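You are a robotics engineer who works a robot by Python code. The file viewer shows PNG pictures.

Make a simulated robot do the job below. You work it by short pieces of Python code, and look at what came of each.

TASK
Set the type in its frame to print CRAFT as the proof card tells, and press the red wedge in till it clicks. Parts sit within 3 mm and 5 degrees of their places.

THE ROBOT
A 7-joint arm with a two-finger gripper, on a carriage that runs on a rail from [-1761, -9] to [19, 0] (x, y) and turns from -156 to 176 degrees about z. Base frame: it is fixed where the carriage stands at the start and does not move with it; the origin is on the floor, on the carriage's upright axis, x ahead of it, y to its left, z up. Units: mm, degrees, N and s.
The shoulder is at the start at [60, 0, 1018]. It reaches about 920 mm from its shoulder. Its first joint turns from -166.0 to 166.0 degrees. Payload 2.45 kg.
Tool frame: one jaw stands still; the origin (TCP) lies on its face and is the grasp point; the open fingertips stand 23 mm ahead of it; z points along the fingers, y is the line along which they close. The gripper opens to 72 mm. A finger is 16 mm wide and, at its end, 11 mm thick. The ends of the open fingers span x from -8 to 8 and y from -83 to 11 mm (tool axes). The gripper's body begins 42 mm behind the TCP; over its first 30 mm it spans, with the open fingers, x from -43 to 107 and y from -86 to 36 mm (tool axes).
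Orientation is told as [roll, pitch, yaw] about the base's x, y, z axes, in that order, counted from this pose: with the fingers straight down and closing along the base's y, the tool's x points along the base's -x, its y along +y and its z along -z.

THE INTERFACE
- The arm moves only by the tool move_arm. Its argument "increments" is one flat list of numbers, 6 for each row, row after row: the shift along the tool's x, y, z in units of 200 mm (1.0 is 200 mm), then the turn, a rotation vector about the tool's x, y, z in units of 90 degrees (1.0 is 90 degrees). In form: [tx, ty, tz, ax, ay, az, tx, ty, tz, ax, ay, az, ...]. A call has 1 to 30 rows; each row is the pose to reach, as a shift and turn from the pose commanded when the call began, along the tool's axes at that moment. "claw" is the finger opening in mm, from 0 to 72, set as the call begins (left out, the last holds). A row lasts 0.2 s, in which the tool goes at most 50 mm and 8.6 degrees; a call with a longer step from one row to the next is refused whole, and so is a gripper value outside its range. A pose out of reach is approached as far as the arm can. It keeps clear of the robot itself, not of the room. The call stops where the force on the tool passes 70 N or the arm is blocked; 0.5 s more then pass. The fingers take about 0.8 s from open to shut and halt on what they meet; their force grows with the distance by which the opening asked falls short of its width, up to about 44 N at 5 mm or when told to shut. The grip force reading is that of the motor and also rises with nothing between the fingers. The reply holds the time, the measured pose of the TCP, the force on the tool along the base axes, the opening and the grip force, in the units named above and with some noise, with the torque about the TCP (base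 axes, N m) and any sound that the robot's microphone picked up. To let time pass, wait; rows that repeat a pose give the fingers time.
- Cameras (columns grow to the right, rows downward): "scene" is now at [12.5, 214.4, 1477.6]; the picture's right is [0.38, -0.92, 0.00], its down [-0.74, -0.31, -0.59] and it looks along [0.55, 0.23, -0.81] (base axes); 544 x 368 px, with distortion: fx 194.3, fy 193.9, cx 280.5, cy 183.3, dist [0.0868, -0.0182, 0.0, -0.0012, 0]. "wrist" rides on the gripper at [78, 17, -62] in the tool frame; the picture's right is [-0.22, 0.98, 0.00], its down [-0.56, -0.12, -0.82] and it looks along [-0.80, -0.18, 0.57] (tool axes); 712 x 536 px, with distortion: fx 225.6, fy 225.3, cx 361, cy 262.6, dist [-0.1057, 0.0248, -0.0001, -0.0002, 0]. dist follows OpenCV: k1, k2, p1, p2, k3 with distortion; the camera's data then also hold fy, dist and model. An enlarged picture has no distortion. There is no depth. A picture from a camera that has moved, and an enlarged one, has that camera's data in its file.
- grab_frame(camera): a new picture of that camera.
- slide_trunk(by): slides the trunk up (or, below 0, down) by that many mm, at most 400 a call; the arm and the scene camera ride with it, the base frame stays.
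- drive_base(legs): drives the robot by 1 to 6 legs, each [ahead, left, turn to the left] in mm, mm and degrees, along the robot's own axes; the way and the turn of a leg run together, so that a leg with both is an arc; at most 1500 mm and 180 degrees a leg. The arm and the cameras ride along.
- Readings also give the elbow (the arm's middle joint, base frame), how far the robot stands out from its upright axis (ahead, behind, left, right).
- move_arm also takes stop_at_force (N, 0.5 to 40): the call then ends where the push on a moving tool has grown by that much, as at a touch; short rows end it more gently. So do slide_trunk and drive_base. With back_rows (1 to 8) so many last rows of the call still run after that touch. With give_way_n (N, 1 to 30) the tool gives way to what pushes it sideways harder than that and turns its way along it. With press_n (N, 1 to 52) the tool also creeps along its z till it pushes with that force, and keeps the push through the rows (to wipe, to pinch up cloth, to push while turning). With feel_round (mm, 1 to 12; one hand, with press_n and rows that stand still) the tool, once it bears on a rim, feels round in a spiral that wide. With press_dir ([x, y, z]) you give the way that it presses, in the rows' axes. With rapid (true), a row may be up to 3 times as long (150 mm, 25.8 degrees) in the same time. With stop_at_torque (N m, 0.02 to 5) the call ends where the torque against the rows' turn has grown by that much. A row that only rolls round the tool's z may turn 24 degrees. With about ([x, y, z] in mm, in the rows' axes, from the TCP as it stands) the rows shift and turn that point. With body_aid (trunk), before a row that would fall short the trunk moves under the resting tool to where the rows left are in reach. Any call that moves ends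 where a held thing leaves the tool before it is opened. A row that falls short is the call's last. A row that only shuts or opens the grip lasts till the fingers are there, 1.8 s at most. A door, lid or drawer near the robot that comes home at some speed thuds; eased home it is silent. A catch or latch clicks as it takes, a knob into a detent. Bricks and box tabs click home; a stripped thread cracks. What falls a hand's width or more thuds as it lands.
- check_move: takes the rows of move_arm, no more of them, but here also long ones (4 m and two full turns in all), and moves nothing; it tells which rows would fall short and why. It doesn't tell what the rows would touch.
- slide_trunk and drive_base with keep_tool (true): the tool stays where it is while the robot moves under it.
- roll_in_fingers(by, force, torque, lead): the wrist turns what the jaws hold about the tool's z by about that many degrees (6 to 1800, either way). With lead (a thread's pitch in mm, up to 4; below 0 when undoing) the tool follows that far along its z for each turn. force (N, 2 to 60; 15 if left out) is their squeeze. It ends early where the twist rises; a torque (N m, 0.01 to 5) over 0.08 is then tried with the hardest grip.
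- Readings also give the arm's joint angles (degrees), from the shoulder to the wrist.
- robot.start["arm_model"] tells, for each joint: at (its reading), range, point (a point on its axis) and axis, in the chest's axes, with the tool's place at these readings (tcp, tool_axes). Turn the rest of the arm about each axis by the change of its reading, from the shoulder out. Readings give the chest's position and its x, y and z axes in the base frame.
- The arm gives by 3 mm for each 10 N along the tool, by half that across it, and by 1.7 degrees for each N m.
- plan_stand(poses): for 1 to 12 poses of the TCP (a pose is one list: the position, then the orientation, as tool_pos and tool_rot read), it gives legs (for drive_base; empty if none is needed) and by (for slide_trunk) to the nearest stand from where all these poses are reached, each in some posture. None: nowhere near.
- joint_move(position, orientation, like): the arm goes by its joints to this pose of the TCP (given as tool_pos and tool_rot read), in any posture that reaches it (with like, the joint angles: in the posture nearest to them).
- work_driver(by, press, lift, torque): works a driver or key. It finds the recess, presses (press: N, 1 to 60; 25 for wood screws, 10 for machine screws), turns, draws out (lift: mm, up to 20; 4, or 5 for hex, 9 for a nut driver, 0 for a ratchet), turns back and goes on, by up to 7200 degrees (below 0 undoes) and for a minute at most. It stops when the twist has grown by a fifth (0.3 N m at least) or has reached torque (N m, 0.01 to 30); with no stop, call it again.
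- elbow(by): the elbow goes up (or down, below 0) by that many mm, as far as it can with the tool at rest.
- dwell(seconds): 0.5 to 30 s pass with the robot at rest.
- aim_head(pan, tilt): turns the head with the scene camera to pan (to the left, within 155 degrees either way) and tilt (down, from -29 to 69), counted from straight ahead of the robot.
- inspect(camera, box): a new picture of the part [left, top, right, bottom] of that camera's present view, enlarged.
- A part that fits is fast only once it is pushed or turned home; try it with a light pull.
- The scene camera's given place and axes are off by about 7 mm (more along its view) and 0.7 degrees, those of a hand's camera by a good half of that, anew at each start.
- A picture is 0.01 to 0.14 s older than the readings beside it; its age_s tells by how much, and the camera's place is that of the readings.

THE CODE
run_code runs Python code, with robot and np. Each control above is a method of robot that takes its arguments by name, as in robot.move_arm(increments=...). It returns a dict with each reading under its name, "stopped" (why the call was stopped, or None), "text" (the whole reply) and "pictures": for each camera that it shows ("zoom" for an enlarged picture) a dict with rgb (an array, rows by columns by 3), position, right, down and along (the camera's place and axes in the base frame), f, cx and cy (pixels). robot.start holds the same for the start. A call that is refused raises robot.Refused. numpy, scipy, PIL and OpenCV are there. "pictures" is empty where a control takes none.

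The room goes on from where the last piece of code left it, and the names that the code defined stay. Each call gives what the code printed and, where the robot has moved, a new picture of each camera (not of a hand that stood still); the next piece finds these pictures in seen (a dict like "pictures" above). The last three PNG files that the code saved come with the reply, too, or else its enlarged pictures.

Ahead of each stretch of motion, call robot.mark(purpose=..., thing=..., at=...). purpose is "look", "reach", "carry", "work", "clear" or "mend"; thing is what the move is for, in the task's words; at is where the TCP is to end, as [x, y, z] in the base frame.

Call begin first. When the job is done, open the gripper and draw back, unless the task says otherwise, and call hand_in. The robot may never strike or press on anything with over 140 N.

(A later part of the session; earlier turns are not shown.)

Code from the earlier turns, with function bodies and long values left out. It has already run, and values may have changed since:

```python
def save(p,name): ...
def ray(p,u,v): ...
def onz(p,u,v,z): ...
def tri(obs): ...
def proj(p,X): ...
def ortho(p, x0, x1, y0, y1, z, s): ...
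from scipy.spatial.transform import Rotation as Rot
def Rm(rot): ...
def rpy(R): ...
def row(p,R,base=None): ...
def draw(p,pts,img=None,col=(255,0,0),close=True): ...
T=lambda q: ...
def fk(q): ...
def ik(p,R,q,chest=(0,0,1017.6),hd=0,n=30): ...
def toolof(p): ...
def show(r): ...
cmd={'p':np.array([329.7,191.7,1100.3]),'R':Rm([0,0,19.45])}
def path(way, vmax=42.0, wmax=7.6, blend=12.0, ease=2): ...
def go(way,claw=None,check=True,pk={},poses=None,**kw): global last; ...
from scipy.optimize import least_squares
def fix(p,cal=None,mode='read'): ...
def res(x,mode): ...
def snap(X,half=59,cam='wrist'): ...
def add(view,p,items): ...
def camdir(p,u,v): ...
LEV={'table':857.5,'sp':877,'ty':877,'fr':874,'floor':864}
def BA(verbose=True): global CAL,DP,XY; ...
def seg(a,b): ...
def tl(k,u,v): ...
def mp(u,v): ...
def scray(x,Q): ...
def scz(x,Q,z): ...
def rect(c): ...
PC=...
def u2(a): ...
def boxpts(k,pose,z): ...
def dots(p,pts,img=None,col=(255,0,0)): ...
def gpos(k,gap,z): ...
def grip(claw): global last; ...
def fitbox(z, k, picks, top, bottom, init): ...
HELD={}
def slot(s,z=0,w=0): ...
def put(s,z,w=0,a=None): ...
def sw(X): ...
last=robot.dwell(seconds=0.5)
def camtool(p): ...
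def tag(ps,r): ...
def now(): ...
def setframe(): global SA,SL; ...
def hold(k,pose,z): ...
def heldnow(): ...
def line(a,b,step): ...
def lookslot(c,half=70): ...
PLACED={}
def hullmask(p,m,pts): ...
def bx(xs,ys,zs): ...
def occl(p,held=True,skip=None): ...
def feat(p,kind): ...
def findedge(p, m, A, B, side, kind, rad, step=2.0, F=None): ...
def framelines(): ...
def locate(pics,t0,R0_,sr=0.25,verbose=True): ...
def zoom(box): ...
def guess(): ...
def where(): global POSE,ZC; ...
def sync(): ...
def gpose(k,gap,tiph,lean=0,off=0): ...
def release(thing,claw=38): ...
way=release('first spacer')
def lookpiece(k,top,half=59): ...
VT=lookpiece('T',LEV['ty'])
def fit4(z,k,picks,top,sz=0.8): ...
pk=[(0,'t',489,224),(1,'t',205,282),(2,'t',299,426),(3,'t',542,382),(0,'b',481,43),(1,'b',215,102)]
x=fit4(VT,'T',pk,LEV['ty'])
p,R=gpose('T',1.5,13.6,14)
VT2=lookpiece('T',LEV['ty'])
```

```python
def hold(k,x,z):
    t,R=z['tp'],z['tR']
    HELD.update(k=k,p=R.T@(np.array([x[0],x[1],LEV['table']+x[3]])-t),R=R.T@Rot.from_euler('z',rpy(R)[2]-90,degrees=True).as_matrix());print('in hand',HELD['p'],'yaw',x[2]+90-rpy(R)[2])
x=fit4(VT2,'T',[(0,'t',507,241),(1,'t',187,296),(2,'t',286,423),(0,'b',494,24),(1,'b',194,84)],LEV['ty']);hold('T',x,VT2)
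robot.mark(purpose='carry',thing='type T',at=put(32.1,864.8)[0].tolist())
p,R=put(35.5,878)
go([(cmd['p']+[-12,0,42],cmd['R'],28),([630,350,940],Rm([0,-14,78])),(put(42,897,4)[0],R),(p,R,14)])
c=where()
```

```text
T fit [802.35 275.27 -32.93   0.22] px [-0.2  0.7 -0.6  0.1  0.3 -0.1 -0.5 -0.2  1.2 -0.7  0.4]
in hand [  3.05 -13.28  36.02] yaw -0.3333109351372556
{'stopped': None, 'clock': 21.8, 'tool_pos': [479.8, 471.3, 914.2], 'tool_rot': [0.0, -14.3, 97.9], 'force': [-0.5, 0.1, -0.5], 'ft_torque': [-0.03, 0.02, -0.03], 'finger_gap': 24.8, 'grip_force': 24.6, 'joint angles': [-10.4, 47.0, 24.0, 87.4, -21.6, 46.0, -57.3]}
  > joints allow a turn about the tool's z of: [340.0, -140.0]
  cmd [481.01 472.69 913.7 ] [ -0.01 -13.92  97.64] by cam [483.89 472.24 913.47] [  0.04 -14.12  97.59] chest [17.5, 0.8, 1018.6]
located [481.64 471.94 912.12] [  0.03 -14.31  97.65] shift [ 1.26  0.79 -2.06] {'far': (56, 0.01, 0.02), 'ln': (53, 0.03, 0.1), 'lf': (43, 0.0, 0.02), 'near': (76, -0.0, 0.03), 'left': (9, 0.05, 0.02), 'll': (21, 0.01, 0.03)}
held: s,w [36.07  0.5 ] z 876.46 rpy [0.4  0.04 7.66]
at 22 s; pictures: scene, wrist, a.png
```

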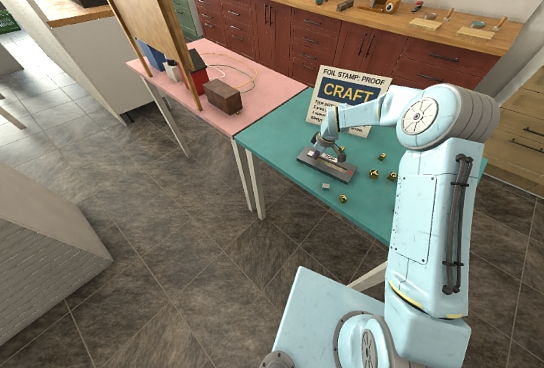

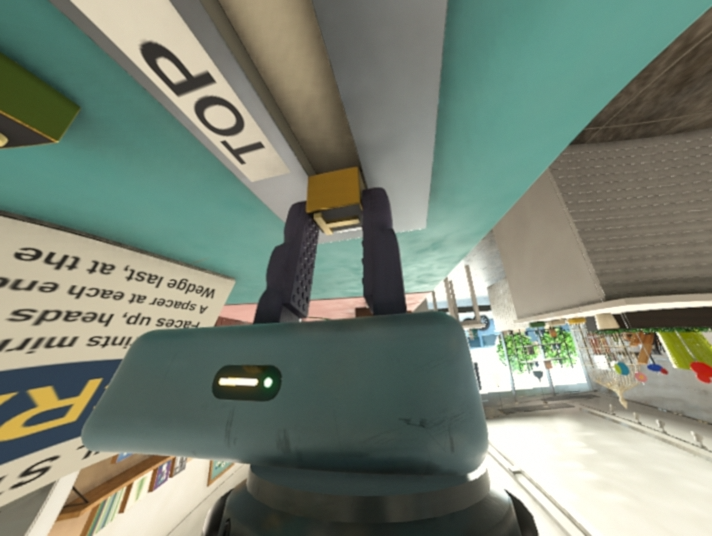

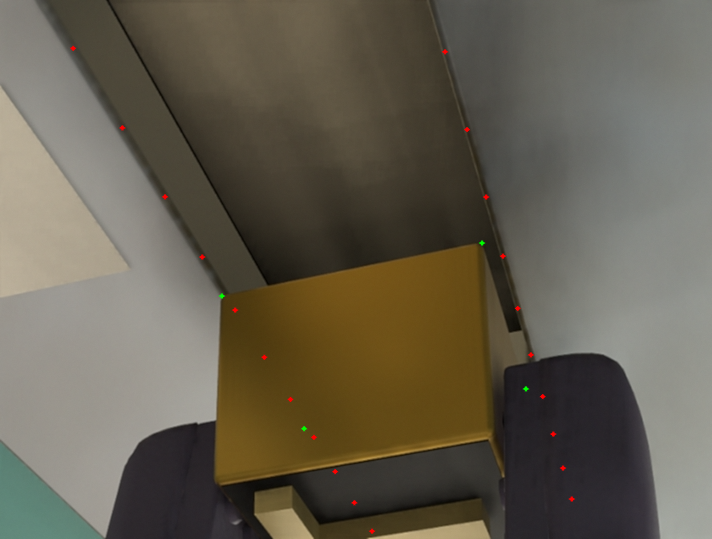

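```python
def seat(s,extra=2.2):
    sync();c=POSE[0]+POSE[1]@HELD['p']
    a=put(s+extra,min(c[2],LEV['fr']+1.6));b=put(s+0.6,LEV['floor']+2.0);e=put(s,LEV['floor']+0.25)
    go(None,poses=[a]+line(a,b,2.5)+[e],stop_at_force=5);return where()
c=seat(31.7)
```

```text
{'stopped': None, 'clock': 23.5, 'tool_pos': [477.5, 476.3, 903.1], 'tool_rot': [-0.4, -13.8, 97.7], 'force': [-0.4, -0.6, -0.5], 'ft_torque': [0.01, 0.0, 0.04], 'finger_gap': 24.8, 'grip_force': 24.4, 'joint angles': [-11.5, 48.1, 23.2, 87.1, -21.9, 45.0, -56.2]}
  > joints allow a turn about the tool's z of: [330.0, -140.0]
  cmd [480.5  476.46 900.75] [ -0.01 -13.92  97.64] by cam [481.55 478.2  903.08] [ -0.16 -13.76  97.65] chest [17.5, 0.7, 1018.5]
located [480.24 476.53 901.1 ] [ -0.23 -13.91  97.69] shift [ 2.19 -0.1  -2.33] {'far': (47, 0.01, 0.01), 'ln': (44, 0.04, 0.05), 'lf': (35, 0.04, 0.01), 'near': (73, 0.0, 0.02), 'left': (9, 0.03, 0.02), 'll': (21, 0.01, 0.02)}
held: s,w [31.6  -0.11] z 865.45 rpy [-0.01 -0.21  7.63]
at 24 s; pictures: scene, wrist, a.png
```

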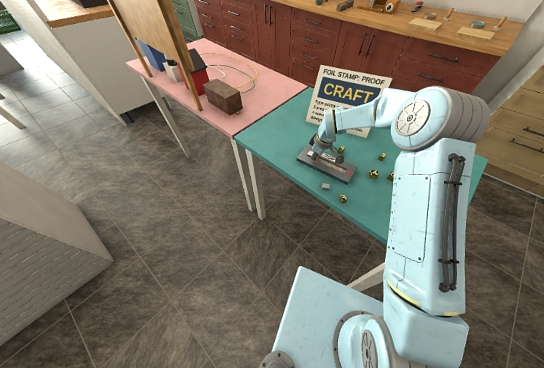

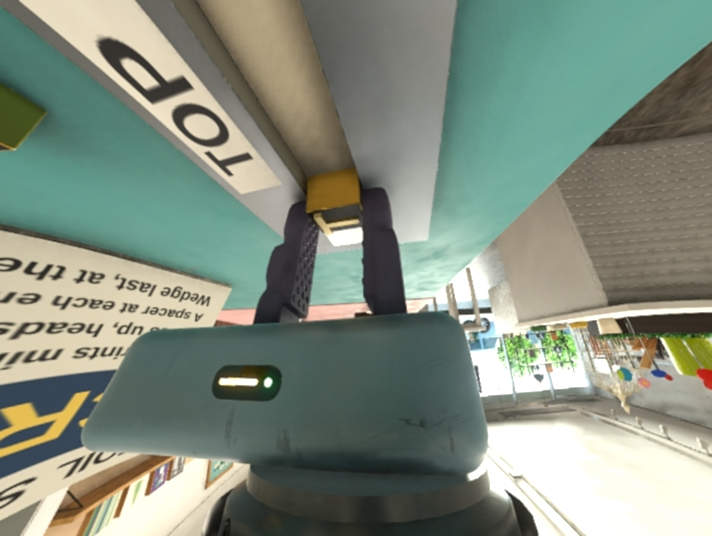

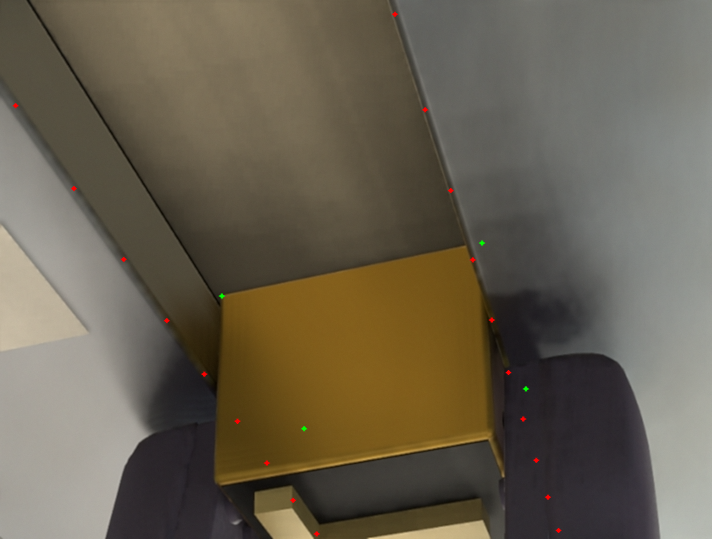

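```python
way=release('type T')
p,R=gpose('F',5,34,0,1.2)
robot.mark(purpose='reach',thing='type F',at=gpose('F',1.5,12.2,0,1.2)[0].tolist())
go(way+[(p+[3,8,11],R),(p,R,15)])
VF=lookpiece('F',LEV['ty'])
s=snap([495,430,878],42,'scene');save(s,'b.png')
```

```text
{'stopped': None, 'clock': 24.1, 'tool_pos': [477.6, 476.5, 903.1], 'tool_rot': [0.1, -13.6, 97.8], 'force': [0.3, -1.1, -0.2], 'ft_torque': [0.01, 0.02, -0.01], 'finger_gap': 37.4, 'grip_force': 0.1, 'joint angles': [-11.6, 48.3, 23.2, 86.6, -22.0, 45.9, -56.5]}
  > mean force: [-0.48, -0.02, -0.27]
  > joints allow a turn about the tool's z of: [330.0, -140.0]
{'stopped': None, 'clock': 26.7, 'tool_pos': [383.2, 270.6, 917.7], 'tool_rot': [0.4, 0.2, 145.7], 'force': [0.1, 0.2, 0.1], 'ft_torque': [0.01, 0.0, 0.02], 'finger_gap': 37.4, 'grip_force': 0.1, 'joint angles': [4.6, 28.8, 30.1, 125.7, -36.9, 37.3, -89.9]}
  > joints allow a turn about the tool's z of: [360.0, -100.0]
  cmd [385.46 269.42 914.5 ] [  0.    0.  145.6] by cam [385.93 273.43 916.75] [  0.61   0.23 145.69] chest [17.5, 0.6, 1018.6]
guess [383.96 270.57 917.68] [  0.46   0.16 145.76] minus cmd [-1.5   1.15  3.18]
[[464.0, 248.0], [194.0, 302.0], [263.0, 442.0], [507.0, 399.0], [467.0, 120.0], [222.0, 173.0]]
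at 27 s; pictures: scene, wrist, a.png, b.png
```

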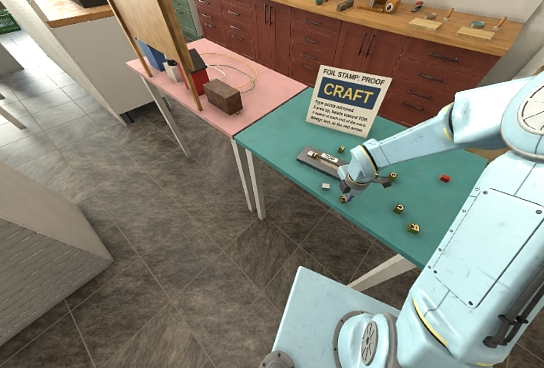

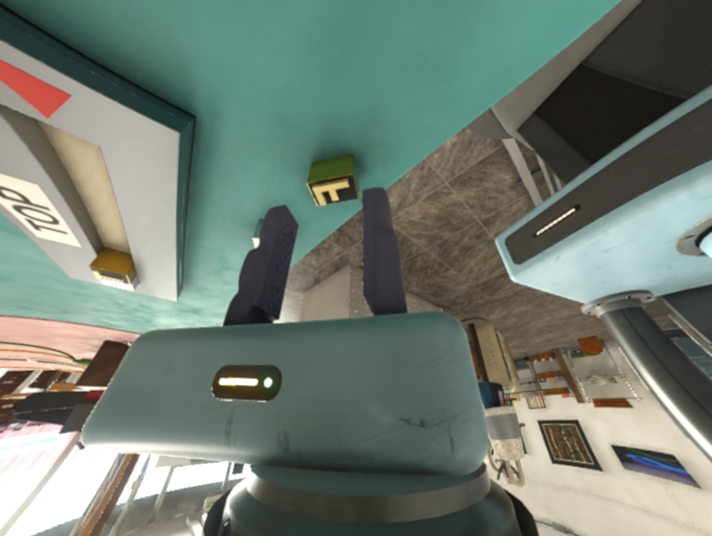

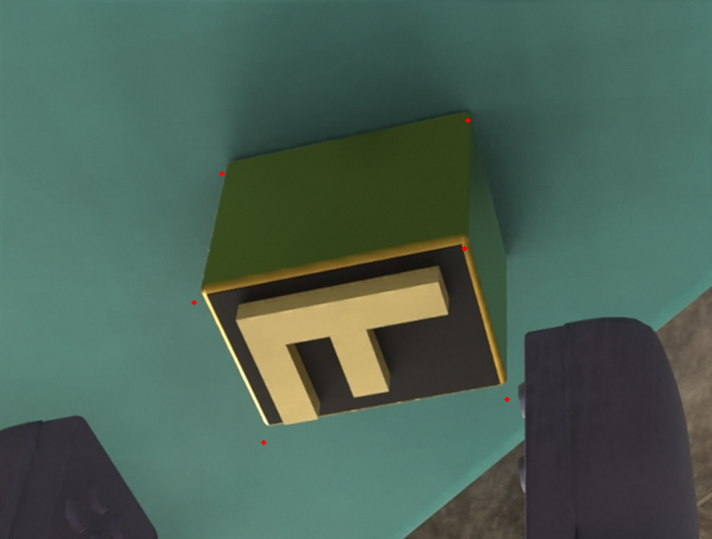

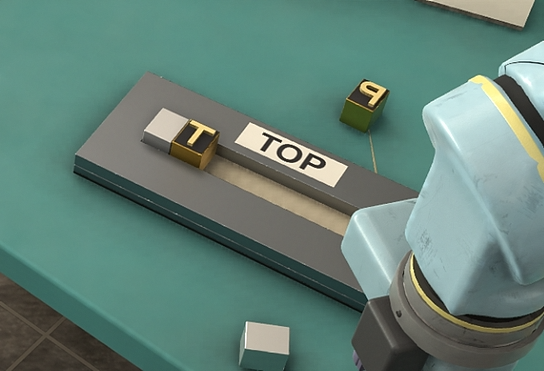

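```python
pk=[(0,'t',468,237),(1,'t',201,291),(2,'t',268,427),(3,'t',507,385),(0,'b',470,110),(1,'b',229,161)]
fit4(VF,'F',pk,LEV['ty'],10)
POSE=locate([zoom([0,60,220,226]),zoom([20,160,220,311])],*guess())
VF['tp'],VF['tR']=POSE
fit4(VF,'F',pk,LEV['ty'],10);x=fit4(VF,'F',pk,LEV['ty'])
```

```text
F fit [393.84 284.95  55.34  -2.81] px [-0.6 -1.   0.2 -2.7  0.1  0.7  1.   0.6  0.3  1.  -1.   1.7 -0.4]
located [386.94 271.18 915.9 ] [  0.27  -0.12 145.76] shift [ 2.98  0.61 -1.78] {'near': (145, -0.0, 0.03), 'far': (47, 0.06, 0.12), 'right': (21, -0.1, 0.02), 'ln': (55, -0.05, 0.06), 'lf': (20, -0.03, 0.04), 'lr': (15, -0.35, 0.01), 'left': (27, 0.05, 0.03), 'll': (22, 0.02, 0.02)}
F fit [395.2  286.98  55.42  -1.39] px [-1.  -0.3  0.1 -2.2  0.4  0.4  0.9  0.6  0.4  0.5 -0.8  1.2 -0.2]
F fit [395.3  286.82  55.43  -1.12] px [-0.7 -0.3 -0.3 -2.   0.2  0.9  1.3  0.9  0.7  0.2 -1.1  1.  -2.1]
at 27 s; pictures: 200_zoom.png, 201_zoom.png
```

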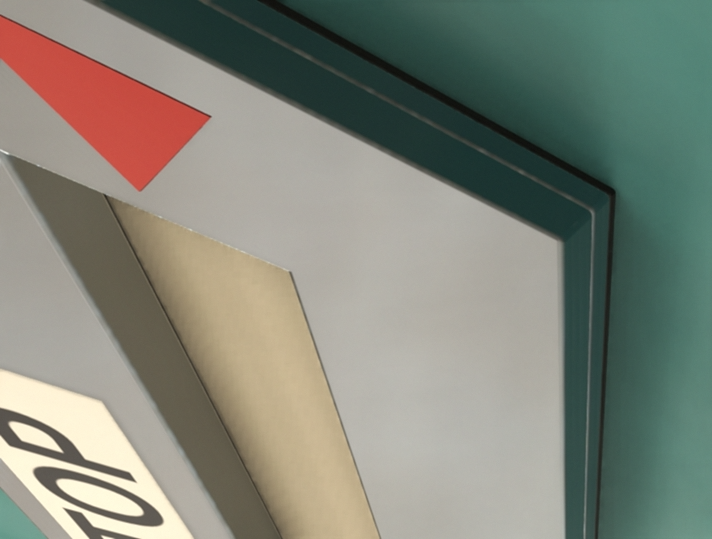

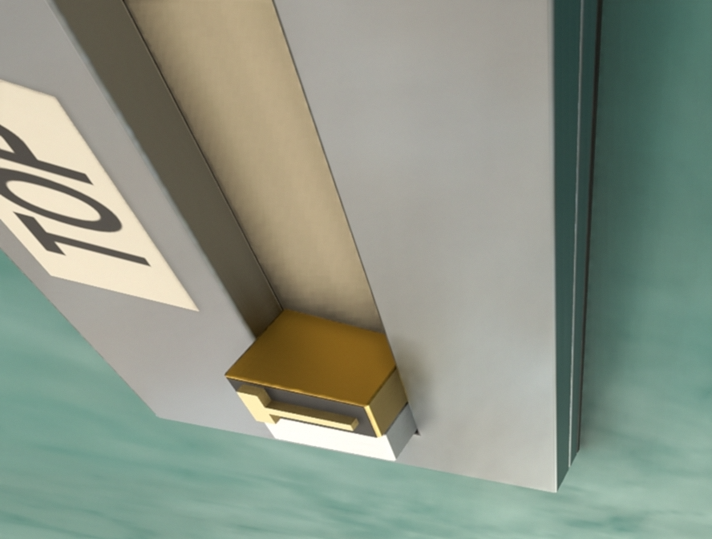

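```python
za=zoom([20,160,220,311]);za['tp'],za['tR']=POSE;zb=zoom([0,60,220,226]);zb['tp'],zb['tR']=POSE
print('T face',[sw(onz(fix(za),u,v,z)) for u,v,z in((224,377,885.4),(369,405,885.4),(286,308,864.9))],'slot end',[sw(onz(fix(zb),u,v,875)) for u,v in((291,271),(0,149))])
x=fit4(VF,'F',pk,LEV['ty'],.35);sync();PC['F']=list(x[:3])
p,R=gpose('F',1.5,12.3+x[3],0,1.2)
go([(p,R,12)]);grip(22)
VF2=lookpiece('F',LEV['ty'])
```

```text
T face [array([40.59, 13.47]), array([ 42.73, -12.4 ]), array([42.24, 12.85])] slot end [array([172.88, -13.71]), array([172.75,  12.92])]
F fit [395.49 286.52  55.46  -0.61] px [-0.2 -0.4 -1.1 -1.8 -0.1  1.7  2.   1.5  1.1 -0.5 -1.7  0.7 -2.6]
{'stopped': None, 'clock': 27.8, 'tool_pos': [385.3, 271.8, 893.9], 'tool_rot': [-0.1, 0.2, 145.3], 'force': [-0.5, 0.4, -0.3], 'ft_torque': [-0.01, 0.02, -0.04], 'finger_gap': 37.4, 'grip_force': 0.0, 'joint angles': [2.1, 31.7, 27.0, 126.2, -39.0, 32.8, -85.3]}
  > joints allow a turn about the tool's z of: [360.0, -110.0]
  cmd [388.5  274.25 892.19] [  0.     0.   145.46] by cam [389.82 275.7  894.25] [  0.06   0.29 145.12] chest [17.5, 0.7, 1018.6]
{'stopped': None, 'clock': 28.5, 'tool_pos': [385.4, 271.8, 893.9], 'tool_rot': [-0.1, 0.2, 145.3], 'force': [-0.1, 0.5, -0.3], 'ft_torque': [-0.01, -0.02, 0.05], 'finger_gap': 24.8, 'grip_force': 25.2, 'joint angles': [2.1, 31.7, 27.0, 126.2, -39.0, 32.8, -85.3]}
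  > mean force: [0.52, 0.19, 0.04]
  > joints allow a turn about the tool's z of: [360.0, -110.0]
guess [387.04 272.31 894.52] [ -0.07   0.2  145.28] minus cmd [-1.45 -1.93  2.33]
[[491.0, 236.0], [176.0, 291.0], [256.0, 431.0], [535.0, 389.0], [492.0, 70.0], [210.0, 126.0]]
at 29 s; pictures: scene, wrist, a.png
```

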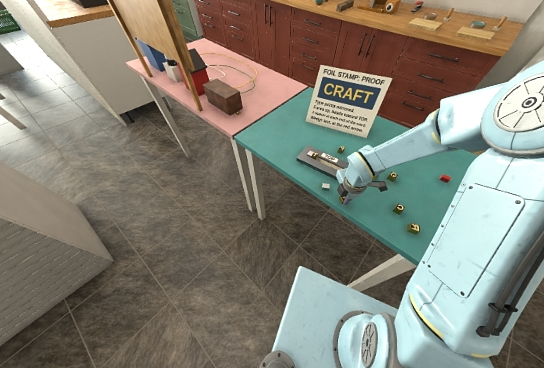

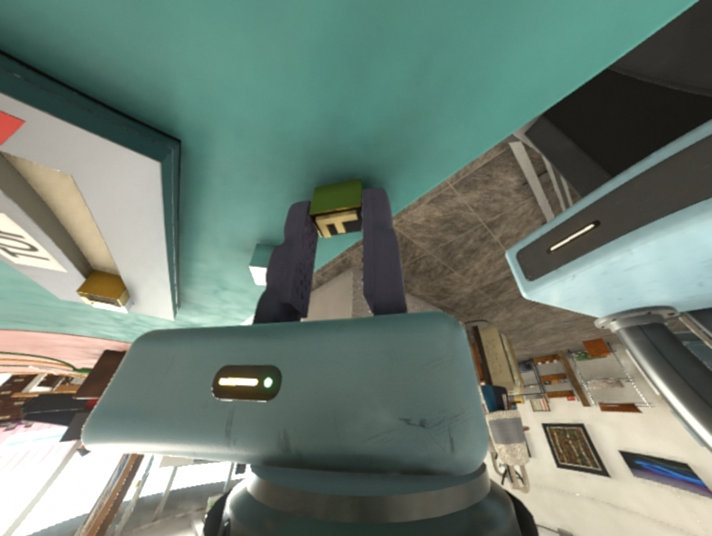

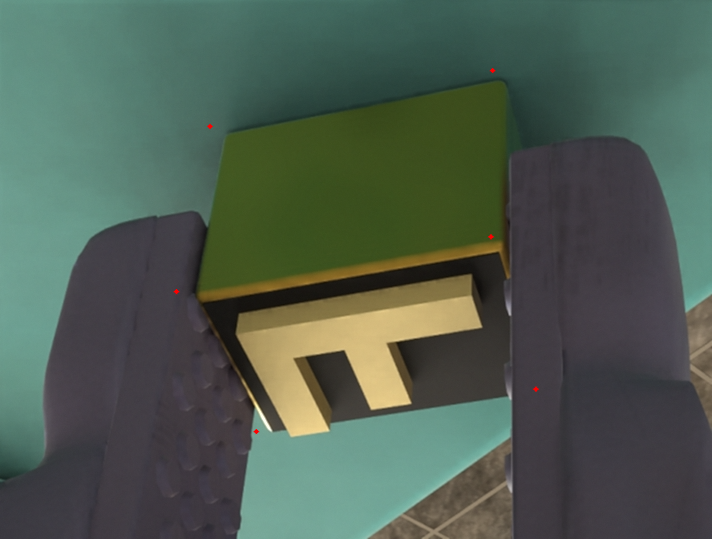

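```python
x=fit4(VF2,'F',[(0,'t',506,240),(1,'t',195,298),(2,'t',269,433),(0,'b',506,79),(1,'b',225,133)],LEV['ty'],1.2);hold('F',x,VF2)
robot.mark(purpose='carry',thing='type F',at=put(51,864.8)[0].tolist())
p,R=put(55.5,879.5,0.8)
go([(cmd['p']+[3,3,36],cmd['R'],28),(put(62,896,-4)[0],R),(p,R,14)])
c=where()
```

```text
F fit [393.89 286.64  55.38  -0.67] px [-0.6  2.7 -0.9 -1.9  1.8  1.  -0.6 -1.2  0.5 -0.7 -0.8]
in hand [ -2.75 -13.21  35.37] yaw 0.09863356753254493
{'stopped': None, 'clock': 31.1, 'tool_pos': [482.2, 455.8, 915.7], 'tool_rot': [-0.1, 0.5, 97.8], 'force': [0.2, 0.0, -0.9], 'ft_torque': [0.02, 0.05, -0.05], 'finger_gap': 24.6, 'grip_force': 24.4, 'joint angles': [-17.3, 47.4, 17.0, 82.3, -33.0, 61.9, -55.8]}
  > joints allow a turn about the tool's z of: [340.0, -130.0]
  cmd [484.08 456.03 914.86] [-0.07  0.2  97.64] by cam [486.28 456.19 916.13] [-0.05  0.63 97.6 ] chest [17.5, 0.7, 1018.6]
located [484.23 455.69 915.17] [-0.    0.32 97.63] shift [ 1.48  0.21 -1.18] {'far': (57, -0.05, 0.02), 'ln': (58, 0.04, 0.05), 'lf': (45, -0.02, 0.01), 'lr': (22, -0.01, 0.01), 'near': (86, 0.0, 0.04), 'left': (24, 0.04, 0.04)}
held: s,w [55.94  0.86] z 879.79 rpy [-0.12  0.07  7.63]
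at 31 s; pictures: scene, wrist, a.png
```

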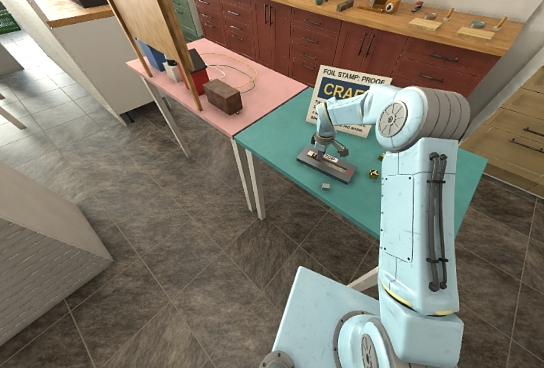

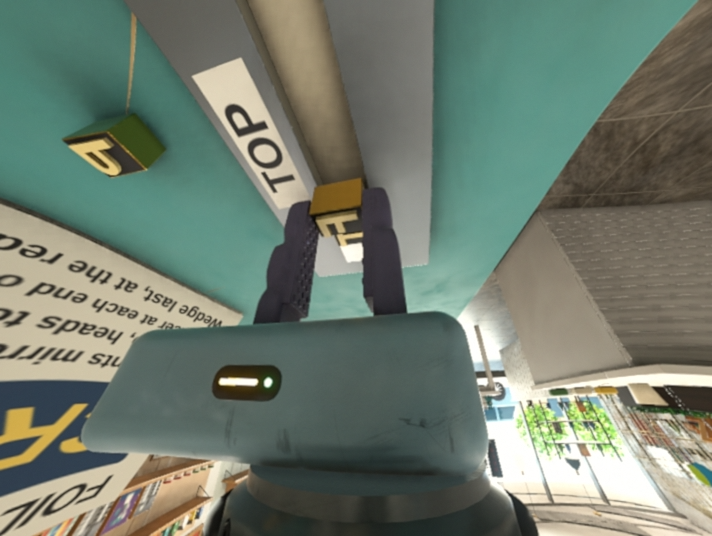

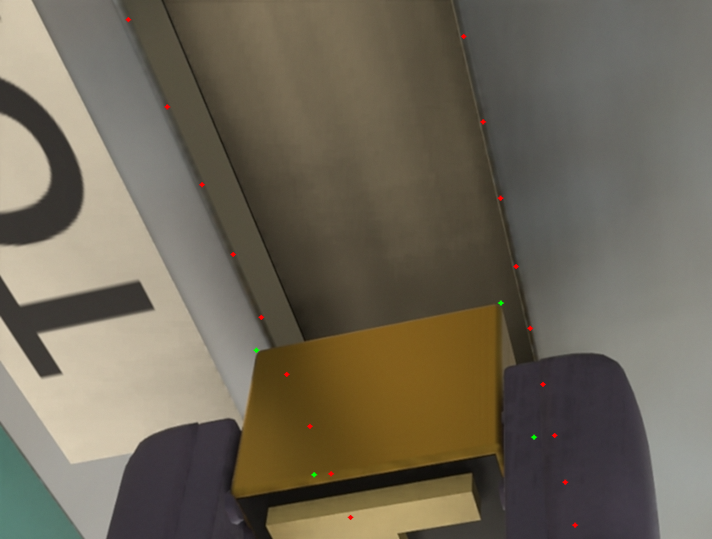

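```python
c=seat(51.1)
for nm,(p,R) in (('foot',gpose('A',5,34)),):
    print(nm,p,rpy(R),robot.check_move(increments=row(p,R))['text'])
    ps=path([(cmd['p']+[0,0,28],cmd['R']),(p+[0,0,11],R),(p,R),gpose('A',1.5,12.3)]);print(len(ps),robot.check_move(increments=[float(v) for a,b in ps for v in row(a,b)])['text'])
```

```text
{'stopped': None, 'clock': 32.6, 'tool_pos': [480.9, 458.7, 901.8], 'tool_rot': [-0.2, 0.5, 97.8], 'force': [1.2, -0.1, 0.2], 'ft_torque': [0.02, -0.02, -0.02], 'finger_gap': 24.6, 'grip_force': 24.6, 'joint angles': [-17.9, 48.7, 16.8, 82.3, -32.9, 60.2, -54.6]}
  > joints allow a turn about the tool's z of: [340.0, -130.0]
  cmd [482.7  460.29 900.41] [-0.07  0.2  97.64] by cam [484.23 459.8  900.68] [-0.1   0.61 97.53] chest [17.6, 0.7, 1018.6]
located [482.41 459.5  900.94] [-0.1   0.32 97.63] shift [ 1.33  0.76 -0.74] {'far': (55, -0.03, 0.03), 'ln': (45, 0.04, 0.03), 'lf': (45, 0.01, 0.01), 'lr': (22, -0.02, 0.01), 'near': (83, -0.0, 0.03), 'left': (21, 0.02, 0.03), 'll': (3, -0.3, 0.0)}
held: s,w [51.92 -0.38] z 865.58 rpy [-0.12 -0.03  7.63]
foot [585.99 241.97 914.5 ] [   0.     0.  -141.6] every row is in reach
19 every row is in reach
at 33 s; pictures: scene, wrist, a.png
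```

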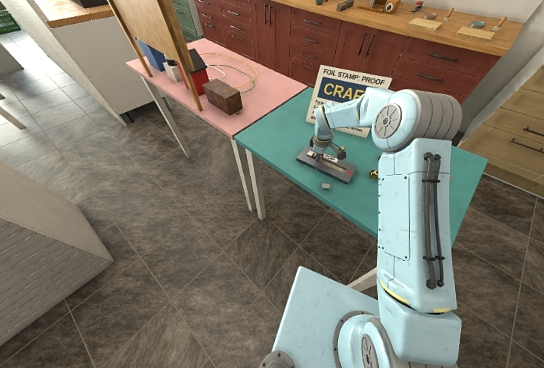

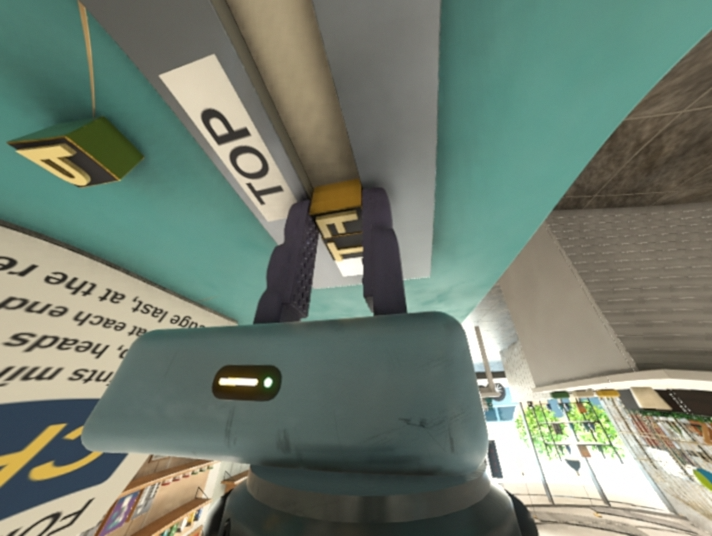

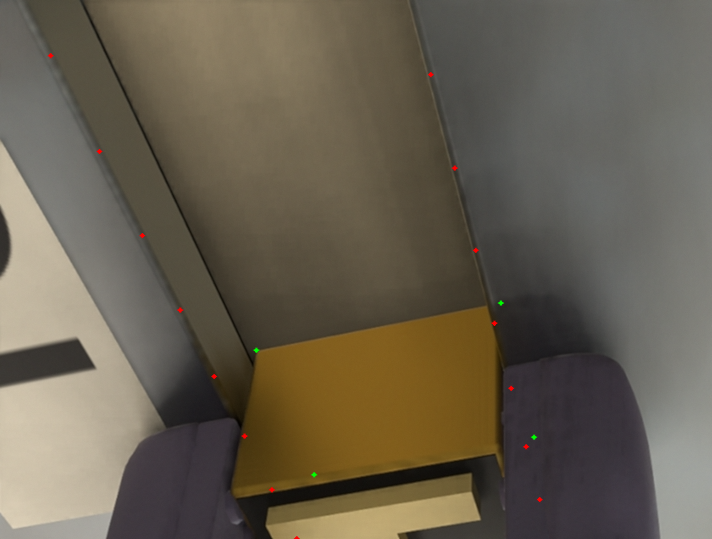

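```python
way=release('type F')
p,R=gpose('A',5,34)
robot.mark(purpose='reach',thing='type A',at=gpose('A',1.5,12.3)[0].tolist())
go(way+[(p+[-3,7,11],R),(p,R,15)])
VA=lookpiece('A',LEV['ty'])
s=snap([495,430,878],42,'scene');save(s,'b.png')
POSE=locate([zoom([380,150,620,331]),zoom([200,150,440,331])],*guess())
```

```text
{'stopped': None, 'clock': 33.2, 'tool_pos': [480.4, 459.0, 901.6], 'tool_rot': [-0.2, 0.5, 97.8], 'force': [0.9, 0.0, 0.3], 'ft_torque': [-0.01, -0.02, -0.03], 'finger_gap': 38.5, 'grip_force': 0.1, 'joint angles': [-18.0, 48.8, 16.8, 82.4, -32.9, 60.2, -54.5]}
  > mean force: [0.7, -0.24, 0.69]
  > joints allow a turn about the tool's z of: [340.0, -130.0]
{'stopped': None, 'clock': 38.1, 'tool_pos': [582.8, 241.6, 915.5], 'tool_rot': [0.2, 0.5, -142.0], 'force': [-0.3, -0.3, 0.0], 'ft_torque': [0.04, -0.04, 0.01], 'finger_gap': 38.5, 'grip_force': 0.0, 'joint angles': [35.5, 66.8, 74.7, 93.5, -93.2, 88.3, -172.4]}
  > joints allow a turn about the tool's z of: [350.0, 0.0]
  cmd [585.99 241.97 914.5 ] [   0.     0.  -141.6] by cam [582.09 244.89 913.47] [   0.29    0.75 -142.27] chest [17.5, 0.6, 1018.2]
guess [583.63 242.22 914.93] [   0.2     0.57 -142.06] minus cmd [-2.36  0.25  0.43]
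[[435.0, 167.0], [154.0, 227.0], [270.0, 456.0], [507.0, 413.0], [441.0, 40.0], [187.0, 100.0]]
located [585.55 243.29 913.36] [   0.2     0.54 -142.18] shift [ 1.92  1.07 -1.57] {'near': (14, -0.01, 0.02), 'far': (2, 0.02, 0.01), 'right': (46, -0.01, 0.03)}
at 38 s; pictures: scene, wrist, a.png, b.png
```

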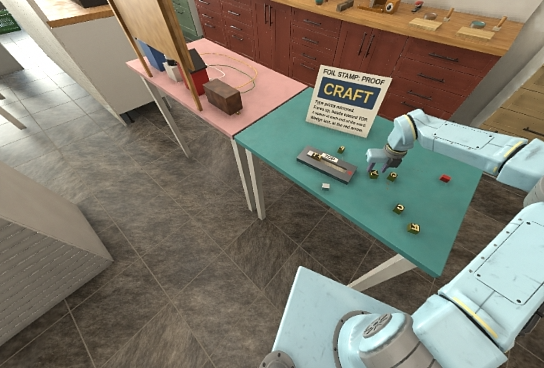

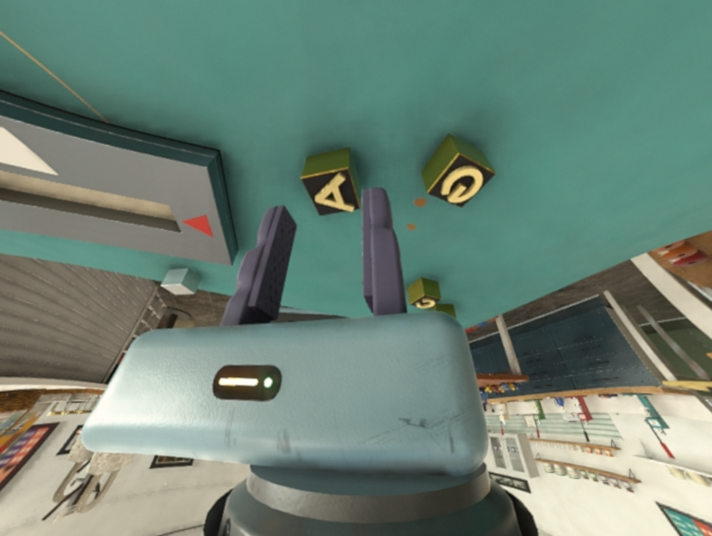

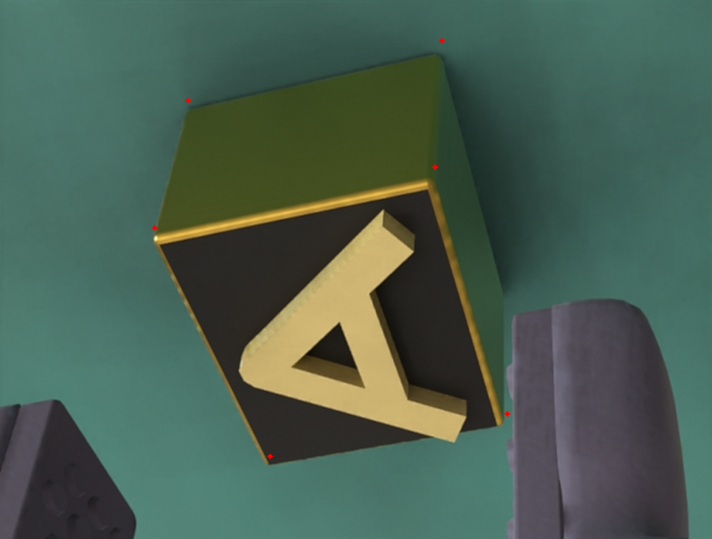

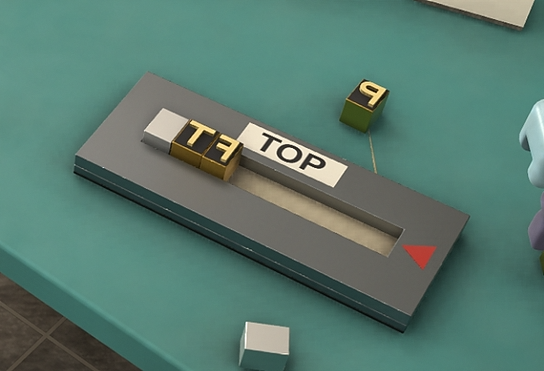

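```python
POSE=locate([zoom([0,80,250,268]),zoom([120,130,270,275])],*guess())
VA['tp'],VA['tR']=POSE
pk=[(0,'t',432,178),(1,'t',153,238),(2,'t',268,465),(3,'t',504,425),(0,'b',440,52),(1,'b',187,108)]
fit4(VA,'A',pk,LEV['ty'],10);x=fit4(VA,'A',pk,LEV['ty'],.5);print(last['elbow'])
save(VA,'a.png')
```

```text
located [585.4  243.5  912.93] [   0.13    0.44 -142.12] shift [ 1.77  1.28 -2.  ] {'near': (122, 0.0, 0.02), 'far': (62, 0.0, 0.02), 'right': (91, -0.0, 0.03), 'lr': (21, -0.02, 0.02)}
A fit [573.75 257.17 128.07  -0.85] px [ 1.3  1.2 -0.3  0.  -0.8 -0.6  0.4 -1.5  0.2 -0.7 -1.   1.2 -0.1]
A fit [573.92 257.21 128.07  -0.6 ] px [ 1.6  1.1 -0.8  0.1 -0.9 -0.   0.8 -1.1  0.4 -1.  -1.4  1.  -1.8]
[446.7, -48.8, 1166.9]
at 38 s; pictures: a.png
```

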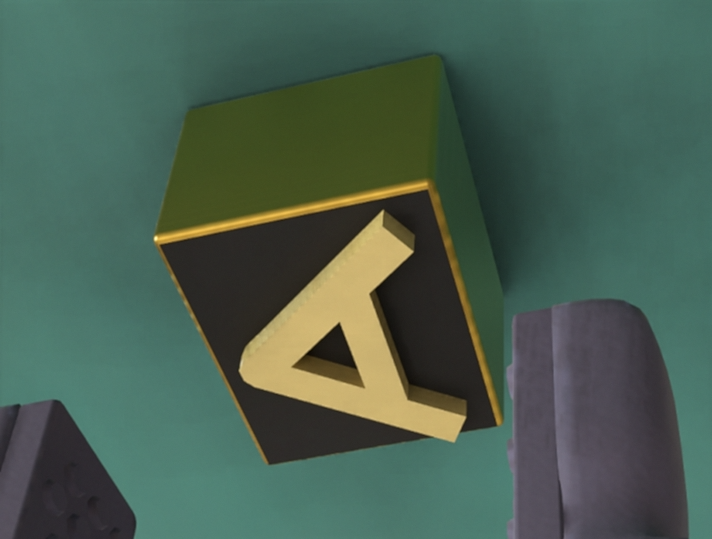

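```python
sync();PC['A']=[x[0],x[1],127.8]
p,R=gpose('A',1.5,12.3+x[3])
go([(p,R,12)]);grip(22)
VA2=lookpiece('A',LEV['ty'])
```

```text
{'stopped': None, 'clock': 39.0, 'tool_pos': [581.1, 242.1, 894.7], 'tool_rot': [0.2, -0.1, -141.5], 'force': [0.3, -0.3, 0.3], 'ft_torque': [0.02, -0.03, 0.03], 'finger_gap': 38.5, 'grip_force': 0.1, 'joint angles': [35.0, 68.8, 73.9, 94.0, -94.8, 87.6, -171.6]}
  > joints allow a turn about the tool's z of: [350.0, 0.0]
  cmd [582.55 246.09 892.2 ] [   0.     0.  -142.2] by cam [579.56 246.97 893.79] [   0.27    0.14 -141.7 ] chest [17.4, 0.8, 1018.3]
{'stopped': None, 'clock': 39.8, 'tool_pos': [581.1, 242.0, 894.8], 'tool_rot': [-0.3, -0.1, -141.6], 'force': [0.1, -0.5, -1.0], 'ft_torque': [0.03, 0.02, -0.01], 'finger_gap': 24.9, 'grip_force': 24.8, 'joint angles': [35.1, 68.9, 74.0, 93.8, -94.5, 87.5, -171.8]}
  > mean force: [-0.16, 0.29, -0.07]
  > joints allow a turn about the tool's z of: [350.0, 0.0]
guess [581.44 243.33 894.79] [  -0.24   -0.11 -141.59] minus cmd [-1.11 -2.75  2.59]
[[482.0, 202.0], [151.0, 258.0], [278.0, 488.0], [551.0, 451.0], [486.0, 34.0], [190.0, 91.0]]
at 40 s; pictures: scene, wrist, a.png
```

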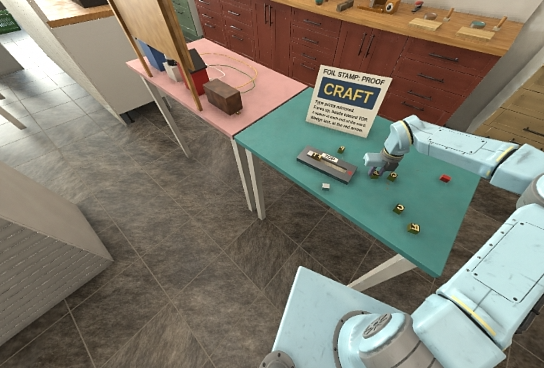

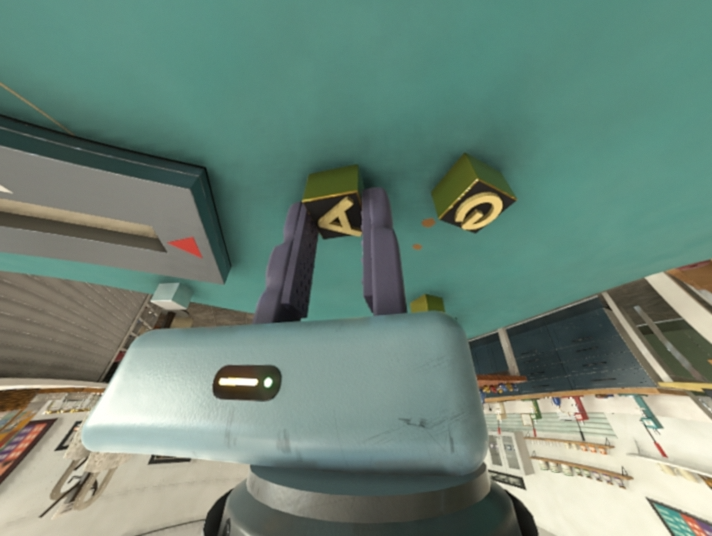

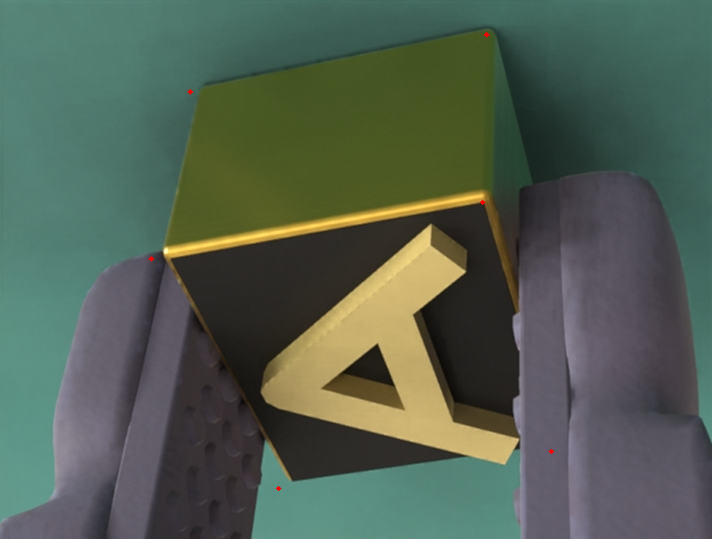

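```python
POSE=locate([zoom([0,100,250,288]),zoom([120,150,270,295])],*guess());sync();VA2['tp'],VA2['tR']=POSE
x=fit4(VA2,'A',[(0,'t',488,191),(1,'t',162,251),(2,'t',290,482),(0,'b',494,27),(1,'b',201,86)],LEV['ty'],1.);hold('A',x,VA2)
robot.mark(purpose='carry',thing='type A',at=put(73.6,864.8)[0].tolist())
p,R=put(79,879.5,0.3)
go([(cmd['p']+[-2,3,36],cmd['R'],28),(put(86,896,2)[0],R),(p,R,14)])
c=where()
```

```text
located [583.61 244.71 892.32] [  -0.26   -0.18 -141.61] shift [ 2.17  1.38 -2.48] {'near': (109, 0.01, 0.02), 'far': (48, 0.01, 0.02), 'right': (94, -0.0, 0.03), 'lr': (2, -0.09, 0.0)}
A fit [575.25 255.13 128.53  -0.91] px [ 2.   1.   0.   0.9  0.1 -1.6 -0.9 -1.1 -1.5  0.5 -1.4]
in hand [  0.02 -13.2   35.79] yaw 360.1353975928548
{'stopped': None, 'clock': 44.3, 'tool_pos': [483.5, 434.4, 915.5], 'tool_rot': [-0.1, -0.1, 97.9], 'force': [-0.7, 0.4, -0.9], 'ft_torque': [0.01, 0.0, 0.0], 'finger_gap': 24.9, 'grip_force': 25.2, 'joint angles': [11.1, 69.7, 76.0, 86.3, -96.4, 93.3, -35.9]}
  > joints allow a turn about the tool's z of: [210.0, -130.0]
  cmd [486.27 435.18 915.23] [-0.26 -0.18 97.64] by cam [487.37 436.64 916.3 ] [-0.04  0.06 97.76] chest [17.5, 0.7, 1018.9]
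located [485.9  434.67 915.24] [-0.03 -0.26 97.81] shift [ 1.94 -0.33 -1.09] {'far': (61, -0.04, 0.04), 'ln': (42, 0.03, 0.03), 'lf': (35, -0.02, 0.01), 'lr': (25, -0.02, 0.01), 'near': (97, -0.0, 0.04), 'left': (20, 0.05, 0.04)}
held: s,w [79.36 -0.28] z 879.46 rpy [0.08 0.23 7.81]
at 44 s; pictures: scene, wrist, a.png
```

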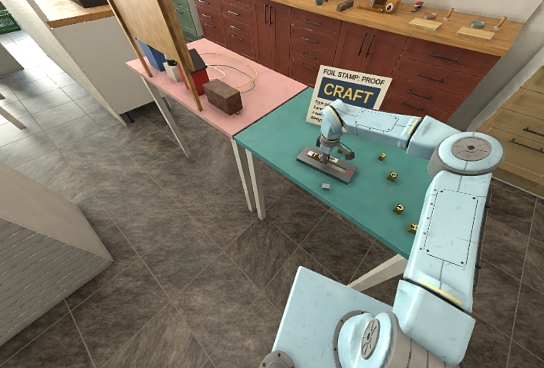

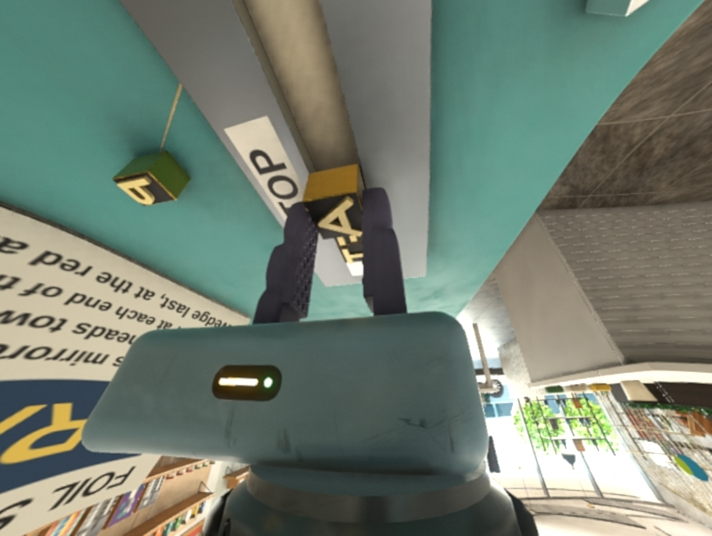

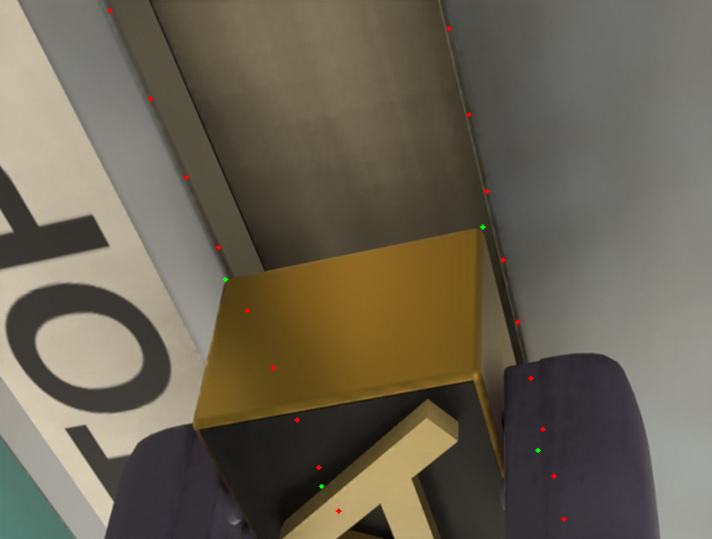

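```python
c=seat(73.7,2.8);print(last['elbow'])
```

```text
{'stopped': None, 'clock': 46.2, 'tool_pos': [482.6, 438.2, 903.0], 'tool_rot': [-0.4, 0.3, 97.4], 'force': [0.2, -0.3, -1.7], 'ft_torque': [0.03, 0.01, -0.03], 'finger_gap': 24.9, 'grip_force': 24.6, 'joint angles': [9.9, 70.6, 74.7, 85.8, -96.9, 92.4, -34.5]}
  > joints allow a turn about the tool's z of: [210.0, -130.0]
  cmd [485.27 440.39 900.78] [-0.26 -0.18 97.64] by cam [486.1  440.95 901.86] [-0.22  0.44 97.2 ] chest [17.5, 0.7, 1018.9]
located [485.12 440.12 901.28] [-0.25  0.17 97.28] shift [ 2.26  1.04 -1.58] {'far': (58, -0.02, 0.04), 'ln': (37, 0.04, 0.03), 'lf': (35, 0.0, 0.01), 'lr': (23, -0.01, 0.01), 'near': (93, -0.0, 0.04), 'left': (19, 0.06, 0.04)}
held: s,w [74.25 -0.19] z 865.55 rpy [-0.35  0.01  7.28]
[447.1, 122.4, 1143.6]
at 46 s; pictures: scene, wrist, a.png
```

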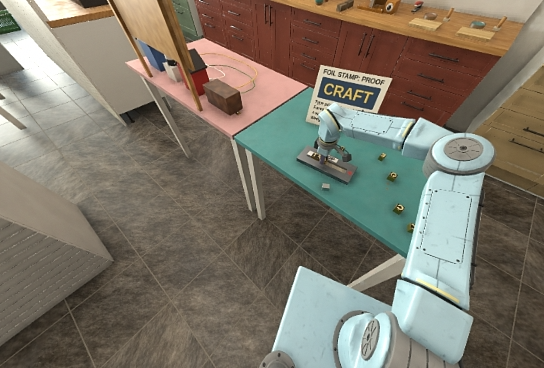

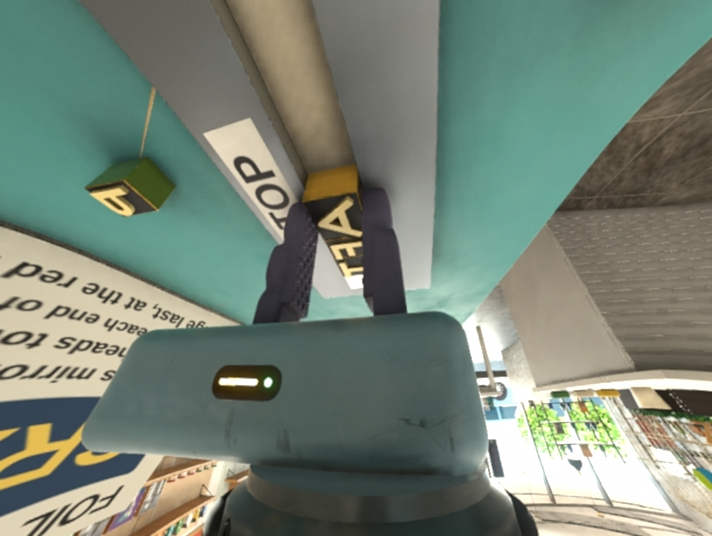

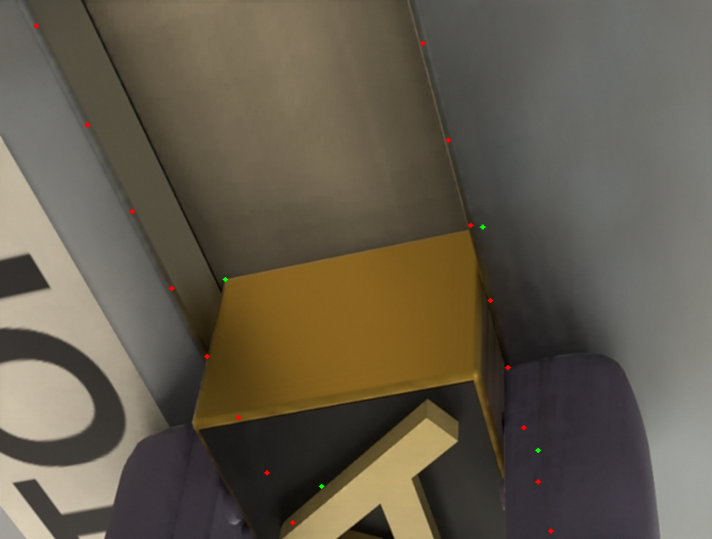

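```python
way=release('type A')
p,R=gpose('R',5,34)
robot.mark(purpose='reach',thing='type R',at=gpose('R',1.5,12.3)[0].tolist())
go(way+[(p+[1,9,11],R),(p,R,15)])
VR=lookpiece('R',LEV['ty'])
s=snap([495,430,878],42,'scene');save(s,'b.png');print(last['elbow'])
```

```text
{'stopped': None, 'clock': 46.7, 'tool_pos': [482.5, 438.3, 903.1], 'tool_rot': [-0.6, 0.1, 97.4], 'force': [0.3, 0.1, 0.0], 'ft_torque': [0.06, 0.04, 0.0], 'finger_gap': 37.7, 'grip_force': 0.0, 'joint angles': [10.1, 70.6, 74.8, 86.1, -97.1, 92.0, -34.1]}
  > mean force: [-0.06, 0.08, -0.32]
  > joints allow a turn about the tool's z of: [210.0, -130.0]
{'stopped': None, 'clock': 50.1, 'tool_pos': [440.5, 77.7, 913.9], 'tool_rot': [0.2, -0.5, 19.7], 'force': [0.5, 0.2, -0.5], 'ft_torque': [0.03, 0.01, 0.0], 'finger_gap': 37.7, 'grip_force': 0.0, 'joint angles': [67.1, 67.0, 88.4, 131.4, -99.3, 87.5, 35.9]}
  > joints allow a turn about the tool's z of: [140.0, -210.0]
  cmd [440.99  76.63 914.5 ] [ 0.   0.  19.4] by cam [440.63  73.64 914.92] [ 0.15 -0.45 19.52] chest [17.4, 0.6, 1018.4]
guess [439.75  77.01 914.85] [ 0.13 -0.52 19.68] minus cmd [-1.24  0.39  0.35]
[[453.0, 170.0], [172.0, 226.0], [273.0, 428.0], [514.0, 387.0], [459.0, 38.0], [203.0, 95.0]]
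[355.5, -229.0, 1175.0]
at 50 s; pictures: scene, wrist, a.png, b.png
```

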